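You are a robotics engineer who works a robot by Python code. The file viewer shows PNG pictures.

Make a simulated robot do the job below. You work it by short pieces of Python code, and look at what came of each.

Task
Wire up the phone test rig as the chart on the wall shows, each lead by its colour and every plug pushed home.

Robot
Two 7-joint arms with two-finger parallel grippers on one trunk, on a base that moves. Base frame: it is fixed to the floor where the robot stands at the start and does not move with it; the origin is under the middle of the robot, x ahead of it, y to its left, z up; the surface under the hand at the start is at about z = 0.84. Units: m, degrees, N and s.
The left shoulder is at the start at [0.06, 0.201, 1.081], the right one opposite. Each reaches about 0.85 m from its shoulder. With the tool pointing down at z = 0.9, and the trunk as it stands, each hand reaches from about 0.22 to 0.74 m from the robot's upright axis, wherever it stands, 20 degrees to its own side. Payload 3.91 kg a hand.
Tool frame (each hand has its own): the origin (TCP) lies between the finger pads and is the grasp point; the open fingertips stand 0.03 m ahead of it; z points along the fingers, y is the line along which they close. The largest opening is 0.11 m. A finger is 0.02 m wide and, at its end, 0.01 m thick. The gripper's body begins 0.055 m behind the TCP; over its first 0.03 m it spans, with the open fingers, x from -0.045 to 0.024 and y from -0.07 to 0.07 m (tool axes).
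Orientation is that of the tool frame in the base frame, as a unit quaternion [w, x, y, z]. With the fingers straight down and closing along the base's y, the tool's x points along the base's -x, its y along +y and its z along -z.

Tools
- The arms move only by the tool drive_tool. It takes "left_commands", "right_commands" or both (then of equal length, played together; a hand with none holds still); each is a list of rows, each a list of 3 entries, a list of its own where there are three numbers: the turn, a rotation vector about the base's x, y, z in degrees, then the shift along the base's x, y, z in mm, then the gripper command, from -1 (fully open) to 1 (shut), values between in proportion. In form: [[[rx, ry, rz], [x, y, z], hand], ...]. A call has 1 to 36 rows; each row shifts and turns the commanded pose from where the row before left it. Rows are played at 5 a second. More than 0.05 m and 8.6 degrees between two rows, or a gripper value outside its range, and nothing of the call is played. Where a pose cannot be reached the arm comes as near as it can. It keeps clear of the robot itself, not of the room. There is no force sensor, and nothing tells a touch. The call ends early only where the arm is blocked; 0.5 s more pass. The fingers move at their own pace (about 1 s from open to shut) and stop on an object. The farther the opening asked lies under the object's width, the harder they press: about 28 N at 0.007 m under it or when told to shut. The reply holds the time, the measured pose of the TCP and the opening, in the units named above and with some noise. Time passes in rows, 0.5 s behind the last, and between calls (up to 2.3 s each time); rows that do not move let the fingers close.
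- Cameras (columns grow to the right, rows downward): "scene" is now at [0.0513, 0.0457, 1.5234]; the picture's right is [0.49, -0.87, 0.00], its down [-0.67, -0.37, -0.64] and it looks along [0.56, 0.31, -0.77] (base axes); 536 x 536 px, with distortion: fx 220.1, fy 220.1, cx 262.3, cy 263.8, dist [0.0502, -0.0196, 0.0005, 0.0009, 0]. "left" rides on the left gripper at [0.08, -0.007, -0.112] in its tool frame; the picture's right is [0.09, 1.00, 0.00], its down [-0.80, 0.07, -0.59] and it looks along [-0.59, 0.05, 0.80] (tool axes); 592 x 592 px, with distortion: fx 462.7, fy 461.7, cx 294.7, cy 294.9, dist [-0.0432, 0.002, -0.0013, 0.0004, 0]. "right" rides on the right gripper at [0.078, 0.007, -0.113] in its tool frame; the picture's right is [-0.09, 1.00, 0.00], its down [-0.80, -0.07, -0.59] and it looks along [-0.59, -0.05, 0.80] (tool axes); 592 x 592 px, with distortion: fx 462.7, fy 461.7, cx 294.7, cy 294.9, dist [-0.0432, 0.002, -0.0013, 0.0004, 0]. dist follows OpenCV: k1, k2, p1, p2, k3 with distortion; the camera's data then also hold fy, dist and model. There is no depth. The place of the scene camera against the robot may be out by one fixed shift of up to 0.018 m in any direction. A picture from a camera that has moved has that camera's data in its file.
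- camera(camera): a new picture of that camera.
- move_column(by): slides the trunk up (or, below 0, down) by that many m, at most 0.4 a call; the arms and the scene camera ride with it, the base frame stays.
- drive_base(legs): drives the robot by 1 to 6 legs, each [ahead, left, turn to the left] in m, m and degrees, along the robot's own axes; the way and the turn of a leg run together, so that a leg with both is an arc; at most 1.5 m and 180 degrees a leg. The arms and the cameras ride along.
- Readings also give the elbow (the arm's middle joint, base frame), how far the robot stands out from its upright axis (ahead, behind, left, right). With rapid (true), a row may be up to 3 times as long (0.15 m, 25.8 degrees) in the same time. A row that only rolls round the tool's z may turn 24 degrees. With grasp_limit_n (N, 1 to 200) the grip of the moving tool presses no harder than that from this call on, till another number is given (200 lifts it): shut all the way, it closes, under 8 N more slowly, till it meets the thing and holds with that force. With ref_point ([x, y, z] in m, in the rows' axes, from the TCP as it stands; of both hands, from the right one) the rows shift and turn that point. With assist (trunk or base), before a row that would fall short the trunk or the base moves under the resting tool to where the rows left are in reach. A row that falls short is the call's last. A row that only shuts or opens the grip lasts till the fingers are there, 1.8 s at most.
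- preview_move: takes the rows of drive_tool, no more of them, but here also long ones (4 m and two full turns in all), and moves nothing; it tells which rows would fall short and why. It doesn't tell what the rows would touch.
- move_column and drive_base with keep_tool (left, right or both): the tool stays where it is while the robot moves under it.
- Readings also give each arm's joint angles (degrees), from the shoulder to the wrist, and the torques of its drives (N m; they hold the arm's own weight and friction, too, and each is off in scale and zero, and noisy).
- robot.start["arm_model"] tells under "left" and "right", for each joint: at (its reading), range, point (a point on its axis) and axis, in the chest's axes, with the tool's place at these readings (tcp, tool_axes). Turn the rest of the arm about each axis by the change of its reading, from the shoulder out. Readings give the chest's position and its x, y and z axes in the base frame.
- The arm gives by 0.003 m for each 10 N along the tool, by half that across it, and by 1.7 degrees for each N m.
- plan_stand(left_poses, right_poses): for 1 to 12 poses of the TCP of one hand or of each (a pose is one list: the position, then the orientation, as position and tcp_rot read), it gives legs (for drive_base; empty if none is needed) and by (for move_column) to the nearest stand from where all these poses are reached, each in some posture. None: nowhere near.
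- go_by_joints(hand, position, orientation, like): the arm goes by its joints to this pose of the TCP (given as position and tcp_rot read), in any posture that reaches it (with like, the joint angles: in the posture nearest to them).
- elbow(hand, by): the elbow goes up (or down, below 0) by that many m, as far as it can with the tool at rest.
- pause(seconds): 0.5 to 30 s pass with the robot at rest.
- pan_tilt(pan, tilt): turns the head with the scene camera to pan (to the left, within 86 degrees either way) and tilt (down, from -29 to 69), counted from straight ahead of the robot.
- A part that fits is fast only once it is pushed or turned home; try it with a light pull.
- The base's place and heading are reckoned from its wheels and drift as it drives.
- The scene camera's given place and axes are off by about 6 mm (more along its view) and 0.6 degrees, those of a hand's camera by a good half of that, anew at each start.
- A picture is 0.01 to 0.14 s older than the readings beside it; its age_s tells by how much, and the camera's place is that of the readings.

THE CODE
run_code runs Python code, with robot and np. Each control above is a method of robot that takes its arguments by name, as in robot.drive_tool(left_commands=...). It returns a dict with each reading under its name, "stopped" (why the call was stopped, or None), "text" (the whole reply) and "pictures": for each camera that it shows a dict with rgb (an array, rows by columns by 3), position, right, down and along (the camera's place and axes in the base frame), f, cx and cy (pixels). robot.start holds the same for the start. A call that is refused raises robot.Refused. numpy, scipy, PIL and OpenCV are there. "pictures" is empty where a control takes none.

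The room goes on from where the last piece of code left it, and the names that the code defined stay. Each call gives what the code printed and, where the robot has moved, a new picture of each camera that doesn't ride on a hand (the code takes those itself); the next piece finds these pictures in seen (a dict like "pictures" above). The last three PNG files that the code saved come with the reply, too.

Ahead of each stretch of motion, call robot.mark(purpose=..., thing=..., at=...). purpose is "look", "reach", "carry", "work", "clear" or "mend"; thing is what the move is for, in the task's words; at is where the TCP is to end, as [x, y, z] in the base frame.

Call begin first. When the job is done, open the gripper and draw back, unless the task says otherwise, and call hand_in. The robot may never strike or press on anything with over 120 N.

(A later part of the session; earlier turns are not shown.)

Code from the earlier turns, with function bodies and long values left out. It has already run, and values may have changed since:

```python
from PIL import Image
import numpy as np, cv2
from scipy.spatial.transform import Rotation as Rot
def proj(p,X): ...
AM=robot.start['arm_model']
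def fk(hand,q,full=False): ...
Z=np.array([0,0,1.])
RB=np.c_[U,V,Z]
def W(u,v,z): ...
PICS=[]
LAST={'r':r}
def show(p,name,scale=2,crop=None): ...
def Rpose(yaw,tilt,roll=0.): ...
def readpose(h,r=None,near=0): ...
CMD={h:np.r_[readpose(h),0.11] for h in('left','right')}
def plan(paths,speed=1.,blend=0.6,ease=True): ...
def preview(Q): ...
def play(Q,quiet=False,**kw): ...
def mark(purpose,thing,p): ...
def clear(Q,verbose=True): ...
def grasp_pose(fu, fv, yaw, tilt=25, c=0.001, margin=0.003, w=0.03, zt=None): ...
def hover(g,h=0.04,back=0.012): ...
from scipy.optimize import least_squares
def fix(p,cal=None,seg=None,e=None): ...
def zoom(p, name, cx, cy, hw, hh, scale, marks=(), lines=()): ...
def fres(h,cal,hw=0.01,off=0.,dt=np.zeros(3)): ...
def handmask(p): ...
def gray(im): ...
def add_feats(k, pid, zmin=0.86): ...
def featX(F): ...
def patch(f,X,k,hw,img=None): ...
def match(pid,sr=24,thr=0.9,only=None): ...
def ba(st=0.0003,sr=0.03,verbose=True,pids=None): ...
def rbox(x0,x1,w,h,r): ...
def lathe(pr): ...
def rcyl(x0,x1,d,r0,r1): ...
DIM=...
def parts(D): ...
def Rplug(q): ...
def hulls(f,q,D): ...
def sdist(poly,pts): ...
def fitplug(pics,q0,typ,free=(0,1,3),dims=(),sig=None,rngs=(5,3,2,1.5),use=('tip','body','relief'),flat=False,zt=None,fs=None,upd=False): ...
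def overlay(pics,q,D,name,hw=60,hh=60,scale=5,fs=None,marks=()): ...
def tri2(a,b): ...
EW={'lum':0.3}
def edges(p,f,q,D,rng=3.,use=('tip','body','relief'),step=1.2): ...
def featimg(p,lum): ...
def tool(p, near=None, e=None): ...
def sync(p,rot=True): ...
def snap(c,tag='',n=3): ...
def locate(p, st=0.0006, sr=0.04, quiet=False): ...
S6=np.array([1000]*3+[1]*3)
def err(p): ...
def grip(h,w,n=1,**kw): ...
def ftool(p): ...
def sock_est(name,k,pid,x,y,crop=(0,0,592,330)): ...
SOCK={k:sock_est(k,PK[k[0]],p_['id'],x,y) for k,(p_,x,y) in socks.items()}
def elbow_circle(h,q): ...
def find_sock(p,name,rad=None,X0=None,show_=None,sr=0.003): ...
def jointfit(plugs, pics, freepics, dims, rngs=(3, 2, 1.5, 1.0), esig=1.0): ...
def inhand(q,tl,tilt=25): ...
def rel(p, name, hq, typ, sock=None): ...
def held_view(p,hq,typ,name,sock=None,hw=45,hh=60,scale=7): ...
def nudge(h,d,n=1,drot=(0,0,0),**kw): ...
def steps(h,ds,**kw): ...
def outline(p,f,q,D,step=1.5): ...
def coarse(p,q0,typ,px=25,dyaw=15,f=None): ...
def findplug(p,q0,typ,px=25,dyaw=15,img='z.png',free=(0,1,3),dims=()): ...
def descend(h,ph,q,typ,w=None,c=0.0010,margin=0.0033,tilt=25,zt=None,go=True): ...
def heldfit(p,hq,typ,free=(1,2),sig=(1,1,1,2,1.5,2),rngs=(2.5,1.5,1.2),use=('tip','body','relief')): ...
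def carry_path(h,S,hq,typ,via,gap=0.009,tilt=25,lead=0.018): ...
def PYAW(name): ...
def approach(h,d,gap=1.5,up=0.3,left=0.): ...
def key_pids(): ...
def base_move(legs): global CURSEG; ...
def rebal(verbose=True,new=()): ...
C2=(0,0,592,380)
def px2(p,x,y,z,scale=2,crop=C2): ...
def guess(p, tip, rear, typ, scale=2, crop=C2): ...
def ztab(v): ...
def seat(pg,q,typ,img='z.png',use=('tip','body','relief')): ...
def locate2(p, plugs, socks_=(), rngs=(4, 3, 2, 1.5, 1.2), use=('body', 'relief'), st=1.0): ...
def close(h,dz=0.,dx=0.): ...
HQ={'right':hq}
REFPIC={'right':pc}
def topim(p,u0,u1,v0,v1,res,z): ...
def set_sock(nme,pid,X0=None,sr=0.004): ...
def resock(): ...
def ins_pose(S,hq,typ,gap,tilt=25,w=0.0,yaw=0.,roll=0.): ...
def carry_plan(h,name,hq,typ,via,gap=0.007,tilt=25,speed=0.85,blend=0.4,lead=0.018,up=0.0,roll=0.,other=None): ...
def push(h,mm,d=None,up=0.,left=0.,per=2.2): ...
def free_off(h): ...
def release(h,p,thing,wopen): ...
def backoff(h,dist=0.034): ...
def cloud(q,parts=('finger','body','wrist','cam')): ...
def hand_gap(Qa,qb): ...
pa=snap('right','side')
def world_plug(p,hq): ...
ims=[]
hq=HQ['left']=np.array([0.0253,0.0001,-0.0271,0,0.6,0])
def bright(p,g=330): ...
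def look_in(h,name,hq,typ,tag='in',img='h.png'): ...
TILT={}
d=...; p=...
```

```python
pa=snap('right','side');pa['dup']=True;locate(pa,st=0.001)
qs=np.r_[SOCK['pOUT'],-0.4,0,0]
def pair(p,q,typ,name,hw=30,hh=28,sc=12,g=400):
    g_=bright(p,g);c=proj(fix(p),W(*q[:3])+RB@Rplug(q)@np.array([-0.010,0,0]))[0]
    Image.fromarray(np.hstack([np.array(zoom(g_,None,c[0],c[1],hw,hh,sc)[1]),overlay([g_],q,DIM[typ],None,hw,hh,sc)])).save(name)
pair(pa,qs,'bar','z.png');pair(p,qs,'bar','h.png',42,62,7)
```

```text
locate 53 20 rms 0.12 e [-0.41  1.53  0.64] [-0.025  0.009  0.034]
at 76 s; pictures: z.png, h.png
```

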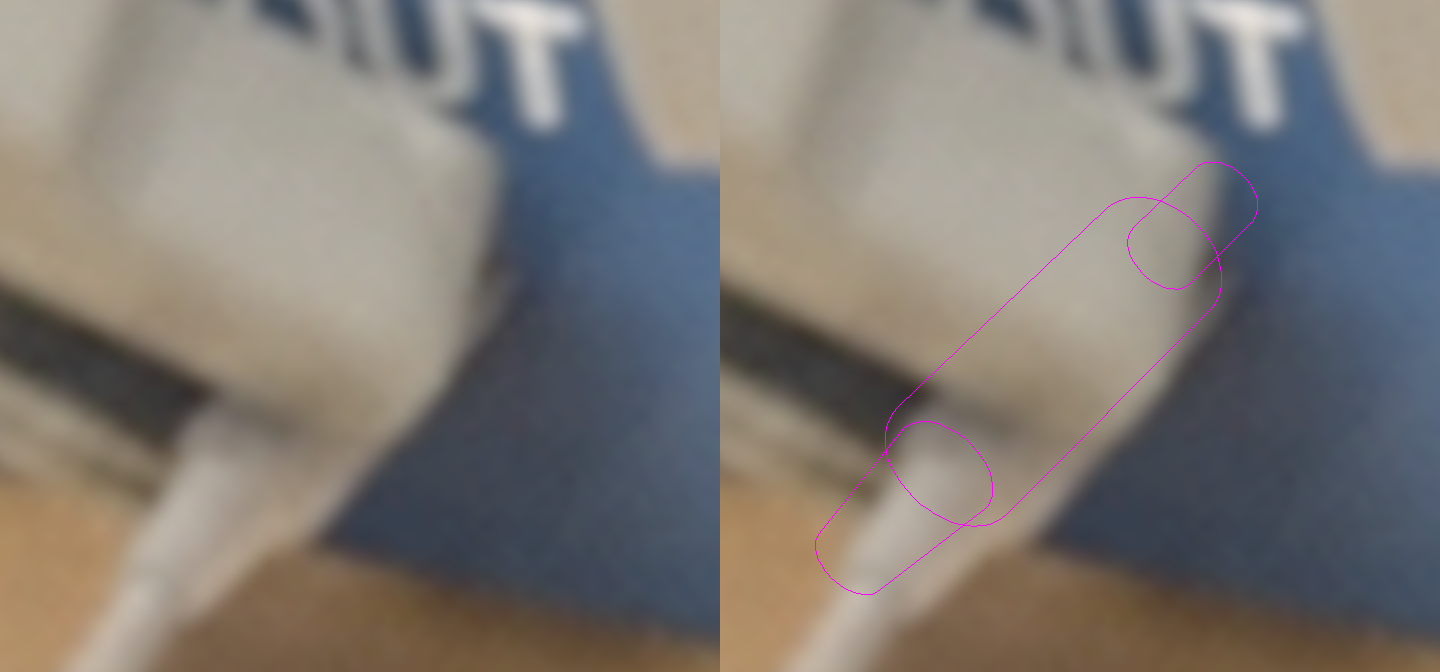

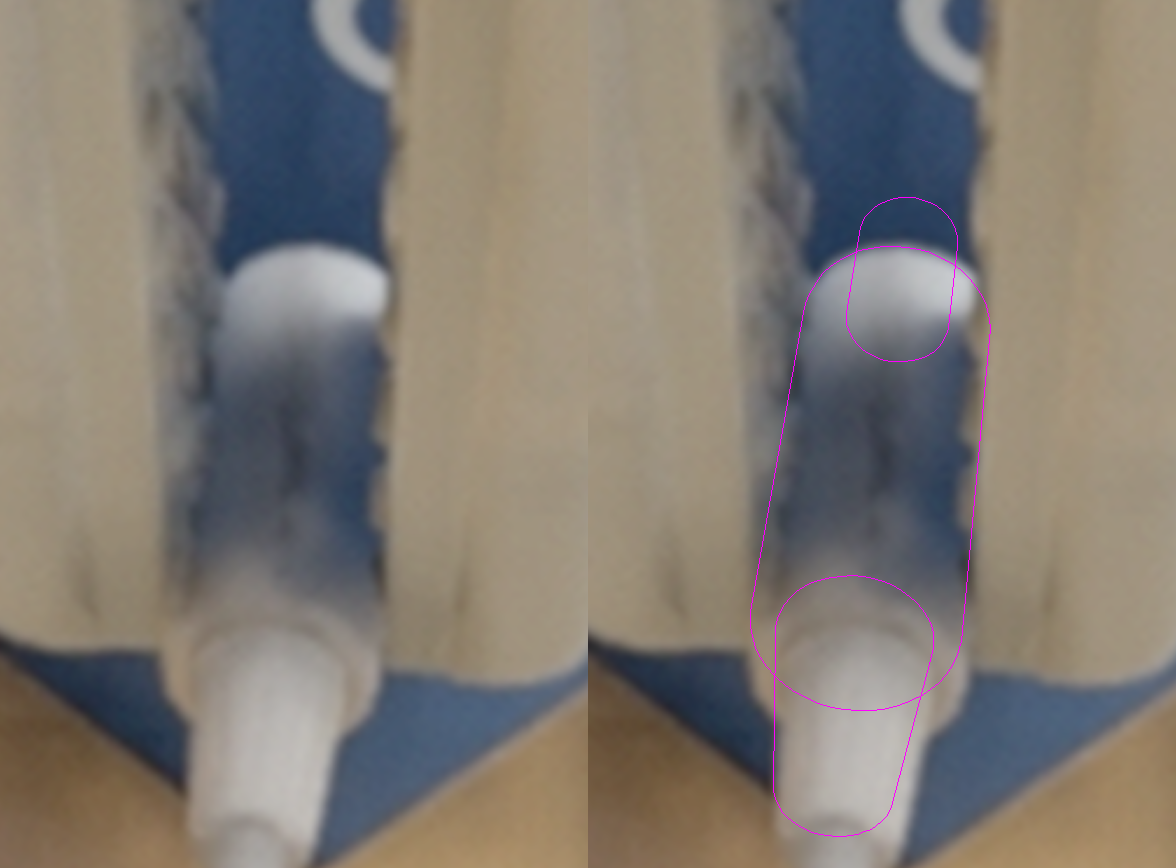

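```python
r=steps('left',[[0,0.7,0.7],[0.3,0.7,0.7]]);p,d=look_in('left','pOUT',hq,'bar','in',None);pair(p,qs,'bar','h.png',42,62,7)
```

```text
locate 54 24 rms 0.17 e [-0.8   2.05 -0.69] [0.067 0.01  0.036]
tip-socket: in 8.24 left -1.05 up -0.90 angles [ -0.32  -1.25 -41.8 ]
  minus cmd [-4.64  0.07 -0.82  0.07 -1.25  0.2 ] torq [-1.65, -29.36, -3.35, -8.49, 0.57, -3.74, 0.09] open 0.0084 t 76.8
at 77 s; pictures: scene, h.png
```

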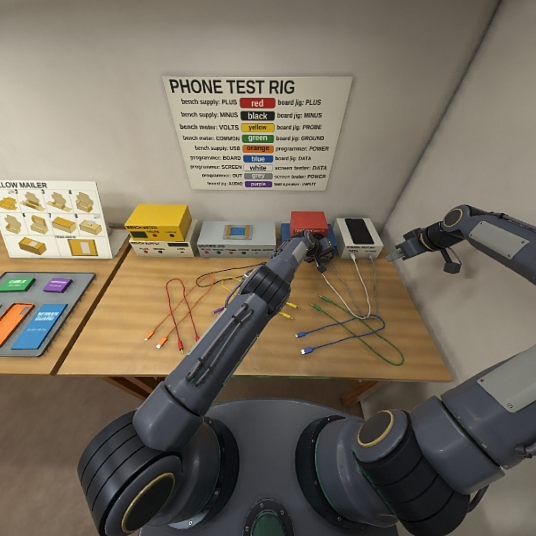

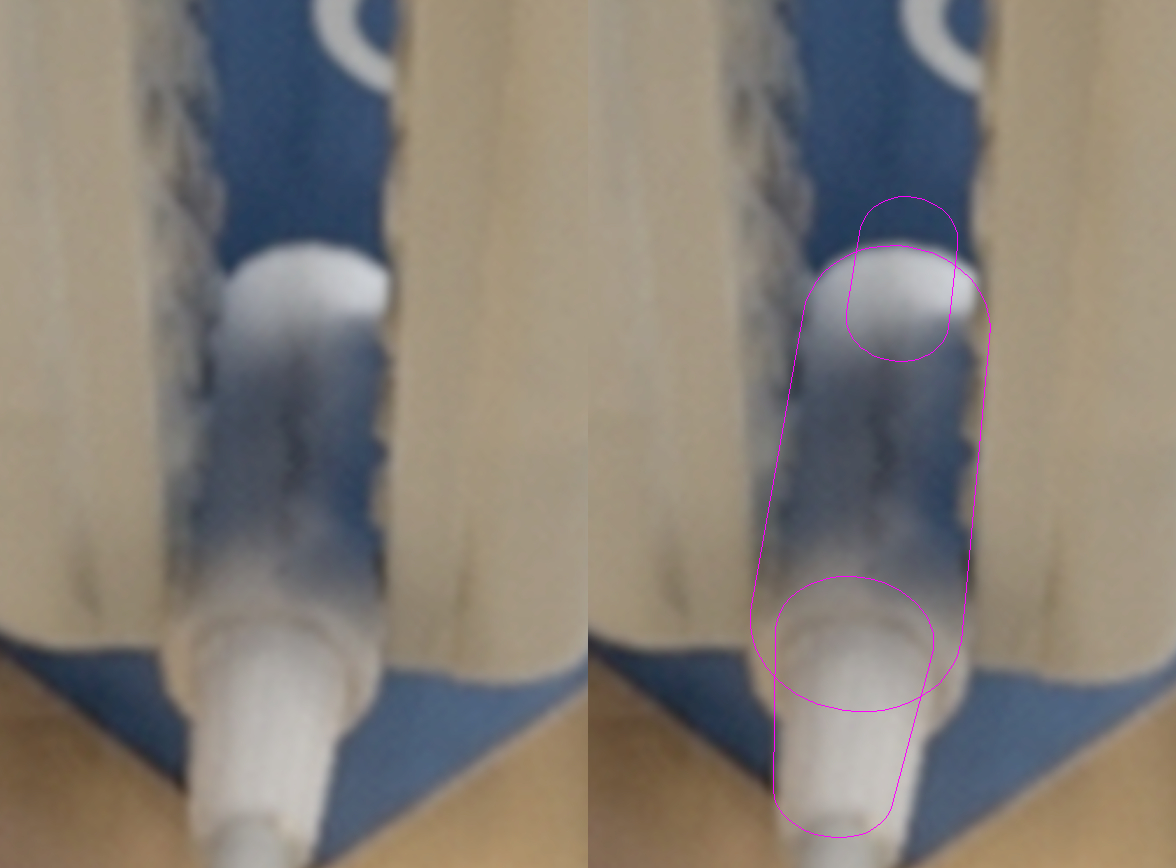

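```python
print(free_off('left')*1000)
r=steps('left',[[-2.5,-0.8,-0.8],[-2.6,-0.8,-0.8],[-2.2,0,0]]);p,d=look_in('left','pOUT',hq,'bar','in',None);pair(p,qs,'bar','h.png',42,62,7)
```

```text
[0.4641 2.2417 0.7948]
locate 55 24 rms 0.16 e [-0.77  1.26 -0.16] [-0.006  0.018 -0.006]
tip-socket: in 7.97 left -0.35 up -0.33 angles [ -0.48   0.13 -41.98]
  minus cmd [ 1.77  2.    0.71 -0.1   0.13  0.02] torq [-6.07, -21.72, -1.26, -5.15, 0.36, -0.55, 0.2] open 0.0084 t 77.7
at 78 s; pictures: scene, h.png
```

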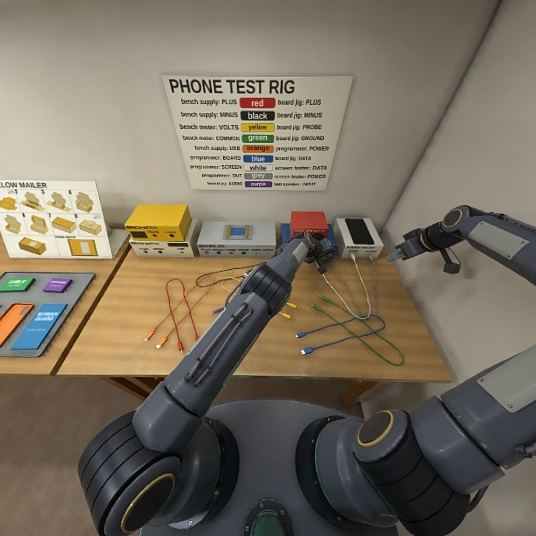

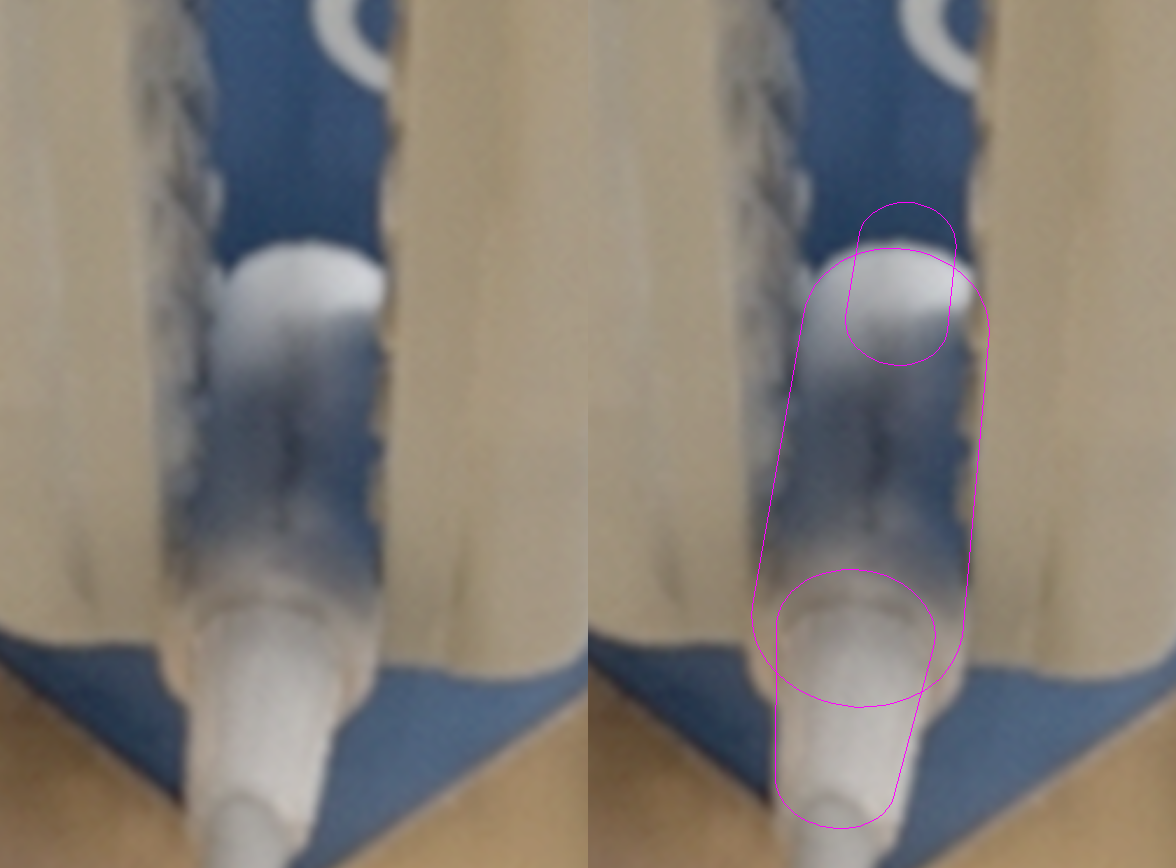

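```python
q=CMD['left'].copy();q[0]+=0.001;q2=q.copy();q2[6]=0.016;mark('clear','grey lead plug in programmer OUT',q+[-0.04,0.05,0.06,0,0,0,0])
r=play({'left':np.array([q,q2])},quiet=True)
def ik_all(h,q,nsw=36):
    # joint solutions over the elbow's swivel (numerical), for the present stand
    rd=LAST['r'];C=np.array(rd['chest axes']).T;pt=C.T@(W(*q[:3])-rd['chest position']);Rt=C.T@RB@Rpose(*q[3:6]);m=AM[h];sh=np.array(m['point'][1]);wr=pt-Rt[:,2]*0.205
    d=np.linalg.norm(wr-sh)
    if d>0.649: return []
    n=(wr-sh)/d;a=(0.338**2-0.312**2+d*d)/(2*d);rr=np.sqrt(0.338**2-a*a);up=Z-n*n[2];up/=np.linalg.norm(up);out=np.cross(up,n)*(1 if h=='left' else -1)
    lo,hi=np.array(m['range']).T;sol=[];x=np.array([0,40,0,80,0,50,0.])
    for sw in range(-45,76,15):
        el=sh+a*n+rr*(up*np.cos(np.radians(sw))+out*np.sin(np.radians(sw)))
        def fun(x):
            pos,R,pts,_=fk(h,x,True);return np.r_[(pos-pt)*10,Rot.from_matrix(R@Rt.T).as_rotvec(),(pts[3]-el)*3]
        best=None
        for x0 in([0,40,0,80,0,50,-q[3]*0.9],x):
            o=least_squares(fun,np.array(x0,float),max_nfev=40,x_scale=30)
            xs=(o.x+180)%360-180
            if xs[5]<0: xs[5]*=-1;xs[4]=(xs[4]+360)%360-180;xs[6]=(xs[6]+360)%360-180
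            if o.cost<1e-4: best=xs;break
        if best is not None: x=best;sol.append((sw,np.round(best).astype(int).tolist(),bool(((best>lo)&(best<hi)).all())))
    return sol
for nme,(u,v,y) in dict(orangeA=(0.428,0.372,155),red1=(0.418,0.300,-153),orangeC=(0.448,0.42,155)).items():
    print(nme);[print('  ',s_) for s_ in ik_all('left',grasp_pose(u,v,y))]
```

```text
orangeA
   (-45, [-35, 70, -74, 109, 34, 56, 110], True)
   (-30, [-31, 59, -63, 109, 18, 51, 124], True)
   (-15, [-23, 49, -49, 109, -1, 49, 141], True)
   (0, [-10, 42, -30, 109, -20, 51, 157], True)
   (15, [7, 38, -7, 109, -36, 57, 171], True)
   (30, [26, 39, 17, 109, -49, 65, -178], False)
   (45, [42, 44, 38, 109, -60, 76, -171], True)
   (60, [53, 53, 55, 109, -69, 87, -165], True)
   (75, [59, 63, 68, 109, -77, 99, -161], True)
red1
   (-45, [-32, 68, -75, 110, 48, 71, 147], True)
   (-30, [-28, 57, -64, 110, 36, 63, 158], True)
   (-15, [-19, 48, -49, 110, 22, 56, 171], True)
   (0, [-6, 40, -31, 110, 5, 53, -174], False)
   (15, [12, 36, -7, 110, -12, 54, -159], True)
   (30, [31, 37, 18, 110, -28, 59, -144], True)
   (45, [47, 43, 40, 110, -42, 66, -132], True)
   (60, [58, 52, 56, 110, -53, 75, -123], True)
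   (75, [64, 62, 69, 110, -62, 86, -116], True)
orangeC
   (-45, [-27, 69, -74, 101, 32, 57, 108], True)
   (-30, [-23, 58, -62, 101, 15, 53, 122], True)
   (-15, [-15, 49, -47, 101, -3, 51, 137], True)
   (0, [-2, 42, -29, 101, -21, 54, 152], True)
   (15, [14, 39, -6, 101, -37, 60, 164], True)
   (30, [31, 40, 17, 101, -50, 68, 174], False)
   (45, [46, 45, 38, 101, -61, 78, -179], False)
   (60, [56, 53, 55, 101, -71, 89, -174], False)
   (75, [62, 63, 68, 101, -80, 101, -171], True)
at 79 s; pictures: scene
```

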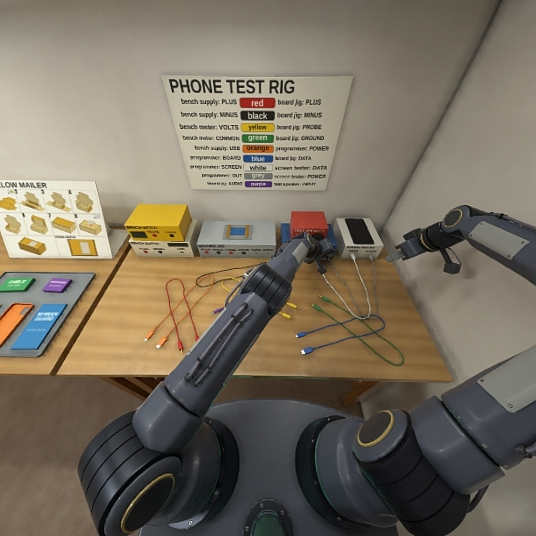

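```python
EW.update(ch=0.9,rgb=0.25);DIM['ban'].update(L=25.5,W=11.8,l=15,w=4,sl=11,s0=7.5,s1=5)
p2=PICS[2];CF=(0,0,592,592);PLG={}
for nme,ty,tip,rear in(('oA','A',(499,750),(521,706)),('oC','C',(432,709),(454,669)),('r1','ban',(620,791),(591,733)),('r2','ban',(696,777),(669,718))):
    q=guess(p2,tip,rear,ty,1.5,CF);q,sc_=coarse(p2,q,ty,4,6);PLG[nme],D_=fitplug([p2],q,ty,free=(0,1,3),rngs=(1.5,1.2),dims=('L','W','l') if ty=='ban' else ())
Image.fromarray(np.hstack([overlay([p2],PLG[k],DIM[t],None,22,30,7) for k,t in(('oA','A'),('oC','C'),('r1','ban'),('r2','ban'))])).save('z.png')
q=PLG['oA'];g=grasp_pose(q[0],q[1],q[3]%360,w=0.032);hv=hover(g,0.045)
Q=plan({'left':[backoff('left',0.04),[0.68,-0.09,1.0,12,25,-22,0.022],[0.54,0.2,1.0,85,25,0,0.032],hv]},speed=1.0,blend=0.8);clear(Q['left']);rr=preview(Q)
```

```text
length 33.2
plug [0.4294 0.3666 0.845 ] [152.   0.   0.] {} med 0.28 n 91 sd [0.18 0.17 0.58]
length 31.9
plug [0.4503 0.414  0.844 ] [152.36   0.     0.  ] {} med 0.26 n 80 sd [0.23 0.2  0.63]
length 39.2
plug [0.4162 0.2953 0.8464] [-153.41    0.      0.  ] {'L': np.float64(25.35), 'W': np.float64(11.15), 'l': np.float64(14.55)} med 0.07 n 107 sd [0.28 0.16 0.38 0.39 0.15 0.42]
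length 39.5
plug [0.43   0.2443 0.8464] [-154.66    0.      0.  ] {'L': np.float64(25.21), 'W': np.float64(11.23), 'l': np.float64(15.21)} med 0.15 n 107 sd [0.28 0.19 0.51 0.42 0.17 0.6 ]
clearance [(('finger', 'spk'), np.float64(11.7)), (('finger', 'pro'), np.float64(11.8)), (('body', 'spk'), np.float64(15.9)), (('body', 'pro'), np.float64(16.0))]
24 rows: every row is in reach
at 79 s; pictures: scene, z.png
```

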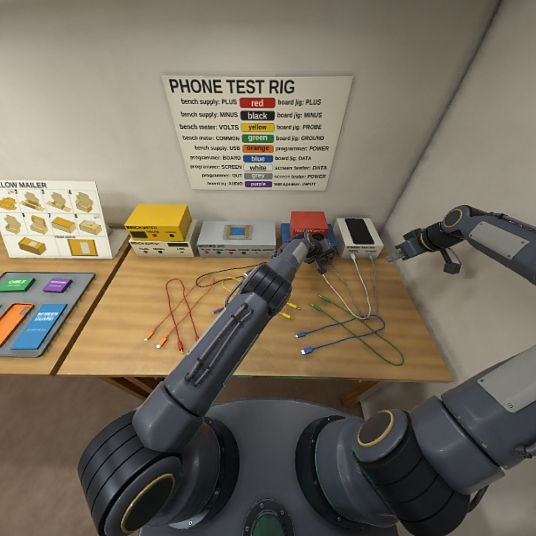

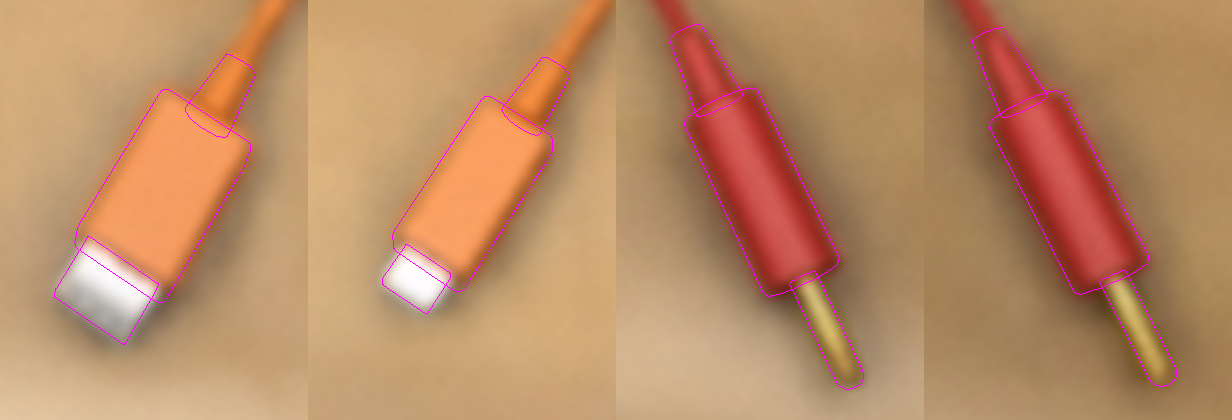

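```python
DIM['ban'].update(L=25.2,W=11.3,l=14.5,w=4.1,sl=10,s0=7.3,s1=5)
def leave_plan(h,wps,speed=1.0,blend=0.7,first=0.014,other=None):
    c=CMD[h].copy();a=backoff(h,first);a[0]+=0.002;b=backoff(h,0.04);CMD[h]=a
    try: Q=plan({h:[b]+list(wps),**(other or {})},speed=speed,blend=blend)
    finally: CMD[h]=c
    for k in Q: Q[k]=np.vstack([a if k==h else CMD[k],Q[k]])
    return Q
def settle(Q,n=1):
    return {h:np.vstack([q]+[q[-1]]*n) for h,q in Q.items()}
Q=leave_plan('left',[[0.68,-0.09,1.0,12,25,-22,0.022],[0.54,0.2,1.0,85,25,0,0.032],hv]);clear(Q['left']);rr=preview(Q)
mark('reach','orange lead, large USB plug',g)
r=play(Q);ph=snap('left','hover');err(ph);show(ph,'l.png',2,C2)
pa=snap('right','side');pa['dup']=True;locate(pa,st=0.001);pair(pa,qs,'bar','h.png')
```

```text
clearance [(('finger', 'pro'), np.float64(10.8)), (('finger', 'spk'), np.float64(10.8)), (('body', 'spk'), np.float64(14.2)), (('body', 'pro'), np.float64(14.3))]
25 rows: every row is in reach
t 84.6 left read [  0.4612   0.3491   0.918  151.7815  25.0829   0.2377] cmd [  0.4619   0.3493   0.9181 152.0035  25.       0.       0.032 ] open 0.0314 q [-42.7, 83.7, -93.0, 107.5, 48.2, 73.6, 95.2]
tool [  0.4579   0.3504   0.9178 151.9132  25.0665   0.1642] minus cmd [-3.95  1.1  -0.27 -0.09  0.07  0.16] open 0.0314
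locate 57 71 rms 0.09 e [-0.94  0.7  -0.01] [-0.006  0.006 -0.046]
at 85 s; pictures: scene, l.png, h.png
```

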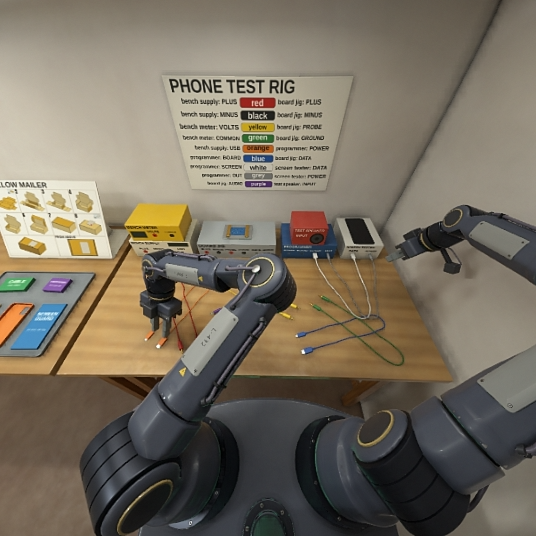

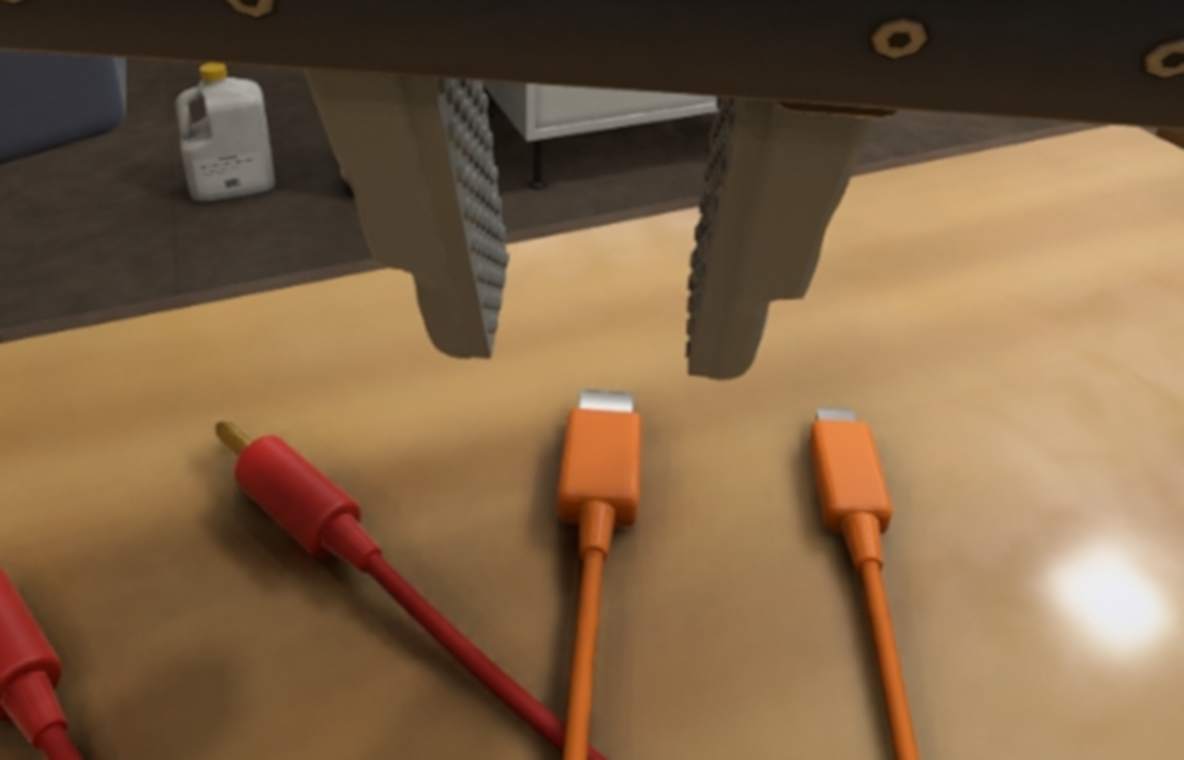

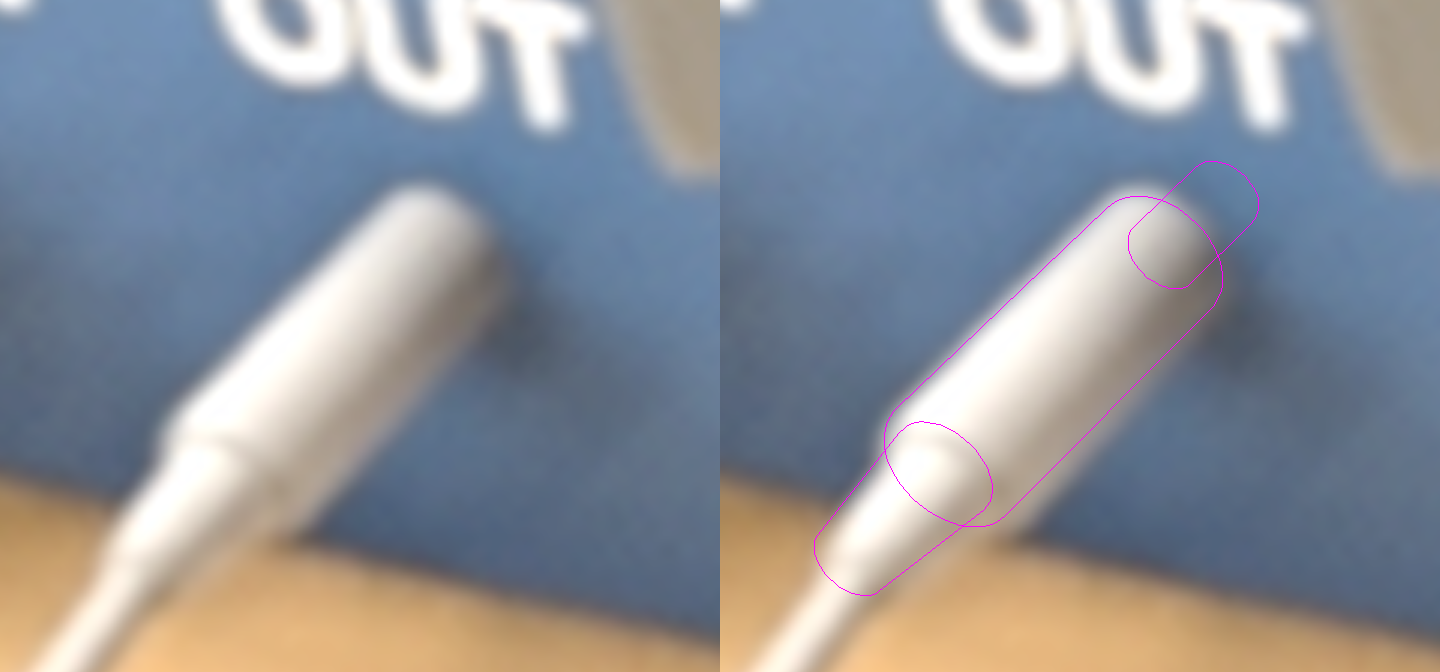

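```python
zt=ztab(0.36)
def zc(ty,v=0.3): return ztab(v)+dict(A=0.0042,C=0.0034,ban=0.0055,bar=0.0046,aud=0.0042)[ty]
for k,ty in(('oA','A'),('oC','C'),('r1','ban'),('r2','ban')):
    PLG[k][2]=zc(ty);PLG[k],_=fitplug([p2],PLG[k],ty,free=(0,1,3),rngs=(1.5,1.2))
qs_={k:findplug(ph,PLG[k],ty,img=None) for k,ty in(('oA','A'),('oC','C'),('r1','ban'))}
for k in qs_: print(k,(qs_[k]-PLG[k])[:2]*1000)
dd=lambda D:np.linalg.norm(D['oC'][:2]-D['r1'][:2]);print('scale',dd(qs_)/dd(PLG),'height error mm',(dd(qs_)/dd(PLG)-1)*(fix(ph)['position'][2]-0.845)*1000)
Image.fromarray(np.hstack([overlay([ph],qs_[k],DIM[t],None,40,48,5) for k,t in(('oA','A'),('oC','C'),('r1','ban'))])).save('z.png')
```

```text
plug [0.4294 0.3666 0.8452] [152.   0.   0.] {} med 0.27 n 91 sd [0.18 0.17 0.58]
plug [0.4502 0.414  0.8444] [152.33   0.     0.  ] {} med 0.25 n 80 sd [0.23 0.21 0.64]
plug [0.4162 0.2954 0.8465] [-153.46    0.      0.  ] {} med 0.10 n 101 sd [0.16 0.12 0.38]
plug [0.4299 0.2442 0.8465] [-154.52    0.      0.  ] {} med 0.17 n 101 sd [0.2  0.16 0.53]
coarse [  0.4287   0.3683   0.8452 153.0043   0.       0.    ] 4.01
plug [0.4289 0.3684 0.8452] [152.19   0.     0.  ] {} med 0.26 n 205 sd [0.05 0.05 0.16]
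coarse [  0.4485   0.4163   0.8444 152.333    0.       0.    ] 4.13
plug [0.4488 0.416  0.8444] [151.9   0.    0. ] {} med 0.30 n 181 sd [0.07 0.06 0.22]
coarse [   0.4144    0.2983    0.8465 -153.461     0.        0.    ] 4.37
plug [0.4142 0.2982 0.8465] [-153.47    0.      0.  ] {} med 0.21 n 191 sd [0.06 0.04 0.13]
oA [-0.4833  1.7365]
oC [-1.3621  1.9883]
r1 [-1.988   2.8014]
scale 0.9950869846364128 height error mm -0.7087488923833803
at 85 s; pictures: z.png
```

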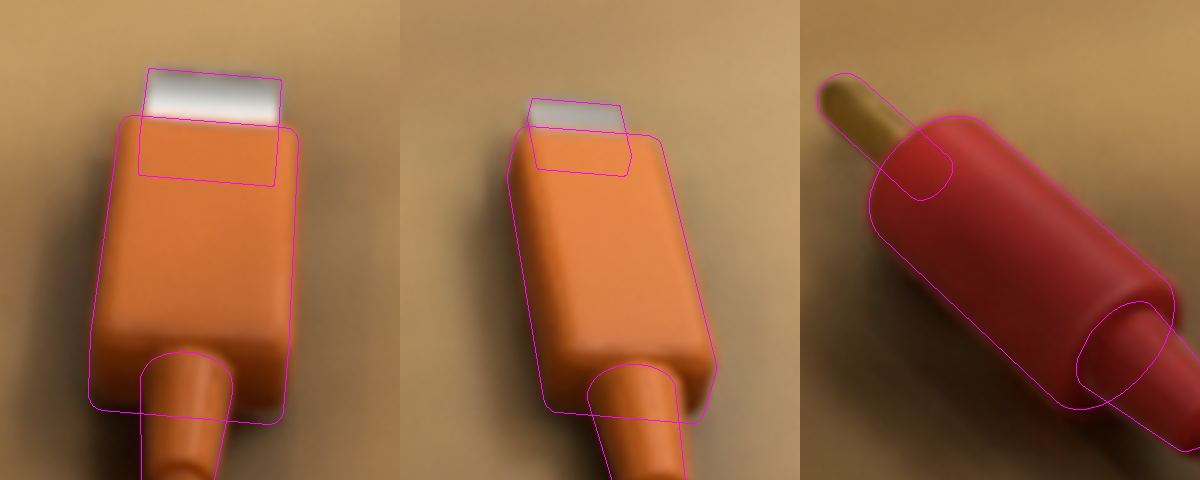

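```python
DIM['A'].update(L=25.0,H=8.3);DIM['C'].update(L=25.4,H=6.8,l=5.8)
qs_={k:fitplug([ph],qs_[k],ty,free=(0,1,3),rngs=(1.5,1.2))[0] for k,ty in(('oA','A'),('oC','C'),('r1','ban'))}
def descend(h,ph,q,typ,w=None,c=0.0010,margin=0.0035,tilt=25,zt=None,go=True):
    sync(ph);w=w or (DIM[typ]['W']/1000+0.014)
    g=grasp_pose(q[0],q[1],q[3]+360*round((CMD[h][3]-q[3])/360),tilt=tilt,c=c,margin=margin,w=w,zt=zt or ztab(q[1]));a=g.copy();a[2]+=0.016;b=g.copy();b[2]+=0.003
    Q=plan({h:[a,b]},speed=0.4);Q[h]=np.vstack([Q[h],g]);clear(Q[h])
    if not go: return Q
    play(Q,quiet=True);p=snap(h,'atgrasp');p['tilt']=tilt;locate(p,st=0.001,quiet=True);err(p);print('read-cmd',np.round((readpose(h,near=CMD[h][3])-CMD[h][:6])*S6,2),'q',p['rd'][h+'_joint angles'],'torq',p['rd'][h+'_joint torques'])
    return p
def seat2(pg,plugs,img='z.png',socks_=()):
    # first plug is the one between the fingers
    q,ty=plugs[0];f=fix(pg);q1,_=coarse(pg,q,ty,px=12,dyaw=0)
    pg['e']=pg.get('e',np.zeros(6))+np.r_[W(*(q[:3]-q1[:3])),0,0,0]
    locate2(pg,plugs,socks_,rngs=(3,2,1.5,1.2),st=1.5);tl=tool(pg);tilt=pg.get('tilt',25);h_=inhand(q,tl,tilt);th=np.radians(tilt)
    print('inhand',np.round(h_,4),'tip clearance %.1f'%((tl[2]-0.01*np.sin(th)-0.03*np.cos(th)-ztab(tl[1]))*1000),'margin %.1f'%((h_[0]-0.01*np.cos(th)-0.03*np.sin(th))*1000))
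    if img: Image.fromarray(np.hstack([overlay([pg],a,DIM[t],None,45,52,4.5) for a,t in plugs])).save(img)
    return h_
pg=descend('left',ph,qs_['oA'],'A');hz=seat2(pg,[(qs_['oA'],'A'),(qs_['oC'],'C'),(qs_['r1'],'ban')])
```

```text
plug [0.4286 0.3685 0.8452] [152.18   0.     0.  ] {} med 0.31 n 204 sd [0.05 0.05 0.16]
plug [0.4489 0.416  0.8444] [151.9   0.    0. ] {} med 0.27 n 181 sd [0.06 0.06 0.23]
plug [0.4142 0.2982 0.8465] [-153.47    0.      0.  ] {} med 0.21 n 191 sd [0.06 0.04 0.13]
clearance [(('finger', 'table'), np.float64(1.4)), (('cam', 'table'), np.float64(70.3)), (('body', 'table'), np.float64(72.5)), (('wrist', 'table'), np.float64(96.9))]
locate: no features
tool [  0.451    0.3567   0.8741 152.4392  25.0529  -0.0899] minus cmd [ 0.    0.04  0.6   0.26  0.05 -0.09] open 0.0295
read-cmd [ 4.37 -1.17  1.11  0.11 -0.01 -0.12] q [-39.4, 87.1, -88.4, 108.6, 53.5, 68.5, 94.2] torq [-5.52, -13.45, -5.88, -0.55, -0.31, 0.08, 0.14]
shift [ 1.01 -0.45  0.38]
tool [  0.4511   0.3575   0.8745 152.4392  25.0529  -0.0899] minus cmd [ 0.09  0.79  0.98  0.26  0.05 -0.09] open 0.0295
inhand [ 0.0249  0.0007 -0.0293 -0.2556 -0.0533  0.0896] tip clearance 2.0 margin 3.2
at 86 s; pictures: scene, z.png
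```

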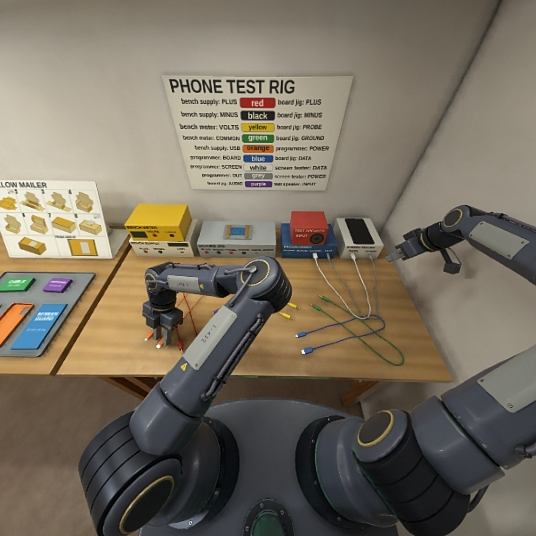

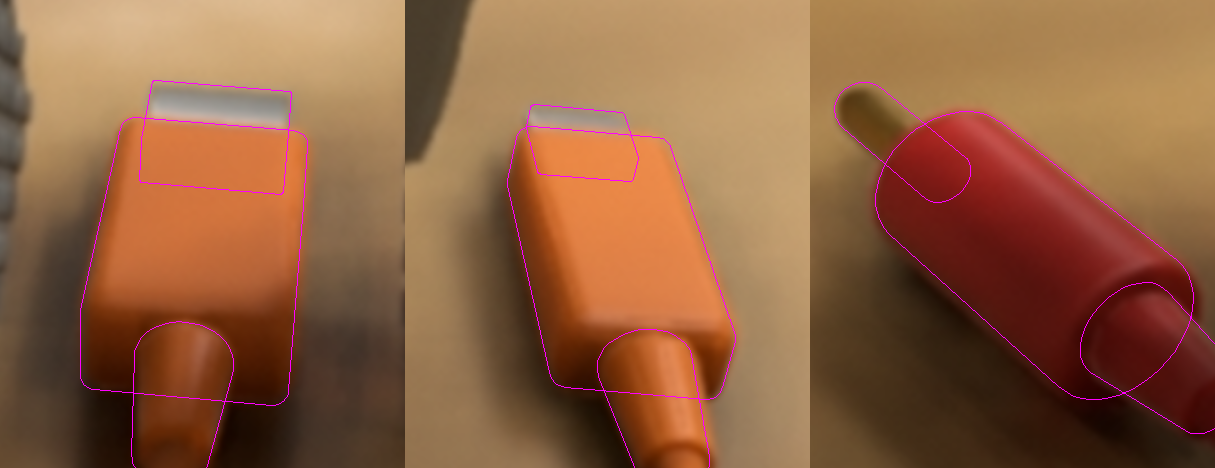

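```python
pc=close('left');REFPIC['left']=pc
hq=heldfit(pc,[0.0255,0.0,-0.0295,0,0,0],'A');HQ['left']=hq
c0=CMD['left']
Q,t_=carry_plan('left','sUSB',hq,'A',[c0+[0.003,0,0.03,-4,0,0,0],[0.58,0.39,0.97,80,25,0,0],[0.69,0.39,0.93,12,25,0,0]],speed=1.0,blend=0.8);clear(Q['left']);rr=preview(Q)
if 'every row' in rr['text']:
    mark('carry','orange lead, large USB plug to bench supply USB',t_)
    r=play(Q,quiet=True);p,d=look_in('left','sUSB',hq,'A','pre');h2=heldfit(p,hq,'A',free=(1,2,3,4));print(r['left_joint angles'])
```

```text
open 0.0147
plug [ 0.0255 -0.0001 -0.0294] [0. 0. 0.] {} med 0.23 n 215 sd [0.02 0.04]
clearance [(('finger', 'table'), np.float64(12.7)), (('finger', 'met'), np.float64(18.4)), (('finger', 'sup'), np.float64(18.6)), (('body', 'met'), np.float64(22.3))]
24 rows: every row is in reach
locate 60 20 rms 0.18 e [-0.57  0.98  2.22] [ 0.043 -0.027  0.019]
tip-socket: in -3.46 left -1.22 up 0.68 angles [-0.03 -0.17 -0.02]
  minus cmd [ 3.62 -1.43  0.78  0.31 -0.17 -0.02] torq [-7.33, -18.23, -1.89, -5.36, 0.2, -0.3, 0.18] open 0.0147 t 92.1
plug [ 0.0255  0.0003 -0.0293] [ 0.77 -0.59  0.  ] {} med 0.23 n 214 sd [0.07 0.04 0.17 0.19]
[-5.9, 59.1, -40.5, 65.9, 35.4, 35.9, -37.9]
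at 92 s; pictures: scene, h.png
```

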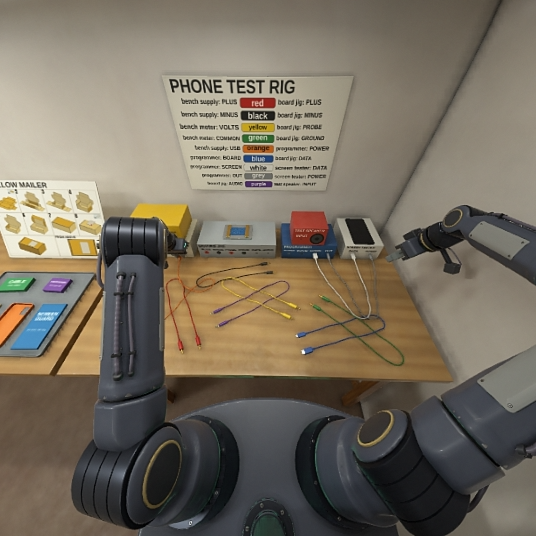

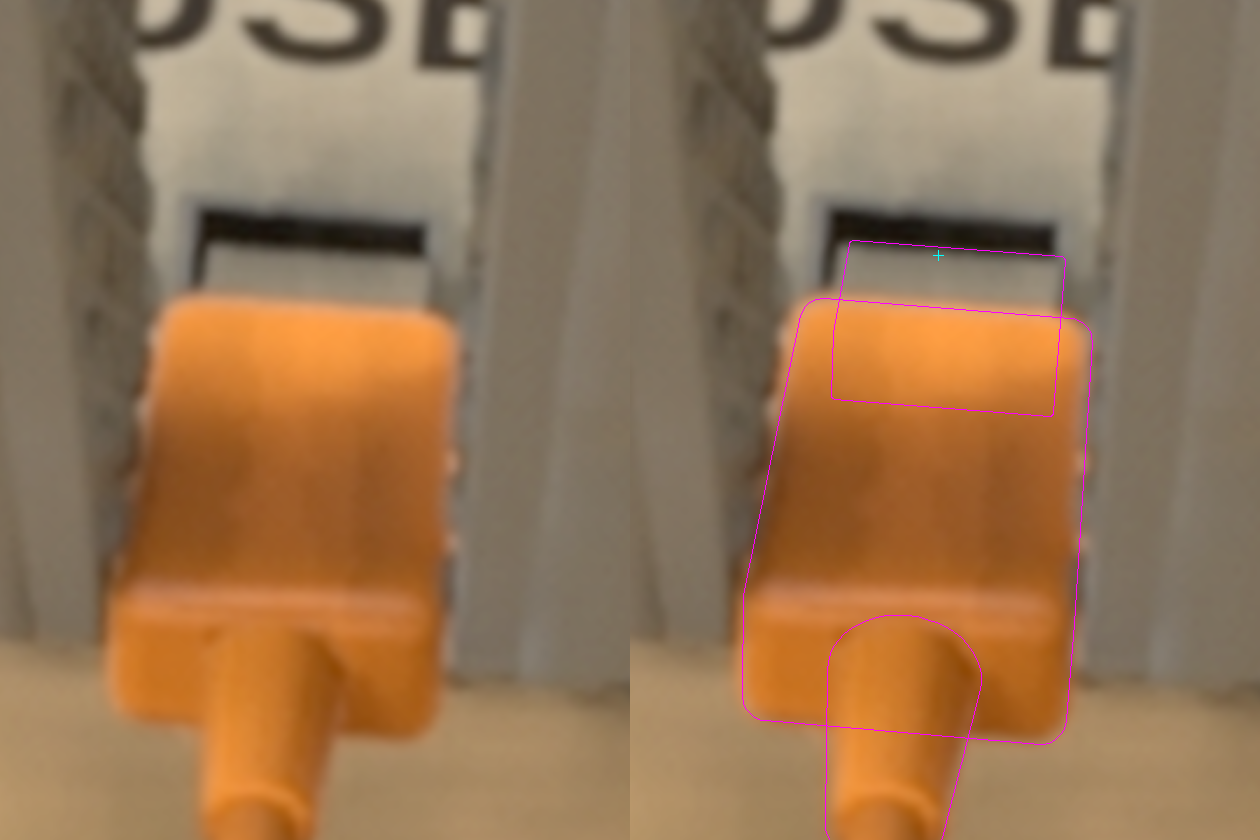

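```python
hq=HQ['left']=np.array([0.0255,0.00025,-0.0294,0.6,0,0]);d=rel(p,'sUSB',hq,'A')
mark('work','push the orange lead into bench supply USB',CMD['left']+[0.011,0,0,0,0,0,0])
r=approach('left',d,gap=1.3,up=0.05);p,d=look_in('left','sUSB',hq,'A','near')
```

```text
tip-socket: in -3.46 left -0.83 up 0.68 angles [-0.03 -0.17 -0.02]
locate 61 20 rms 0.18 e [1.16 0.36 1.78] [ 0.043 -0.027  0.026]
tip-socket: in -1.74 left 0.58 up 0.27 angles [-0.05 -0.05 -0.05]
  minus cmd [ 3.13 -0.82  0.93  0.29 -0.05 -0.05] torq [-7.14, -18.2, -1.41, -4.55, 0.22, -0.39, 0.16] open 0.0147 t 93.0
at 93 s; pictures: scene, h.png
```

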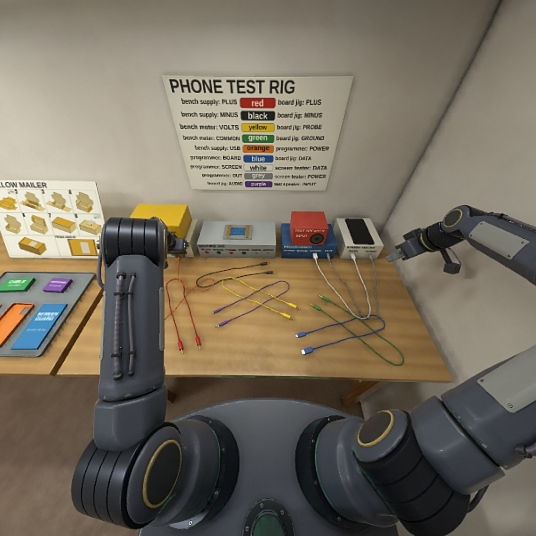

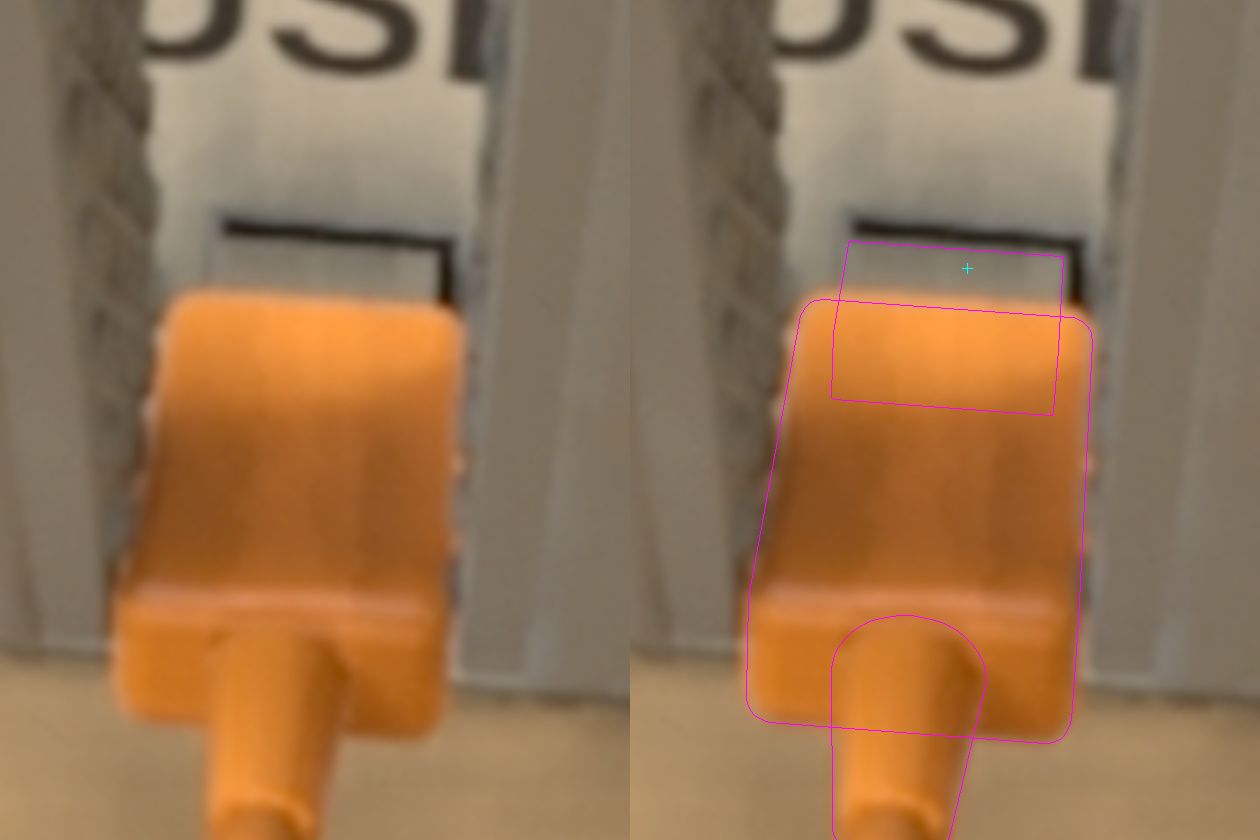

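```python
hq=np.array([0.0255,0.00025,-0.0291,0.6,1.3,0]);d=rel(p,'sUSB',hq,'A')
r=steps('left',[[0.5,-0.7,-0.7,0,-0.6,0],[1.3,0,0],[2,0,0],[2,0,0],[2,0,0]]);p,d=look_in('left','sUSB',hq,'A','in')
```

```text
tip-socket: in -1.74 left 0.58 up 0.75 angles [-0.05 -0.05 -0.05]
locate 62 19 rms 0.11 e [0.85 0.5  0.89] [-0.053 -0.01   0.032]
tip-socket: in 1.82 left -0.11 up 0.74 angles [-0.49 -0.99 -0.05]
  minus cmd [-0.64 -0.55  2.16 -0.15 -0.39 -0.05] torq [-7.81, -17.96, -0.92, -6.98, 0.63, -1.43, 0.14] open 0.0146 t 94.3
at 94 s; pictures: scene, h.png
```

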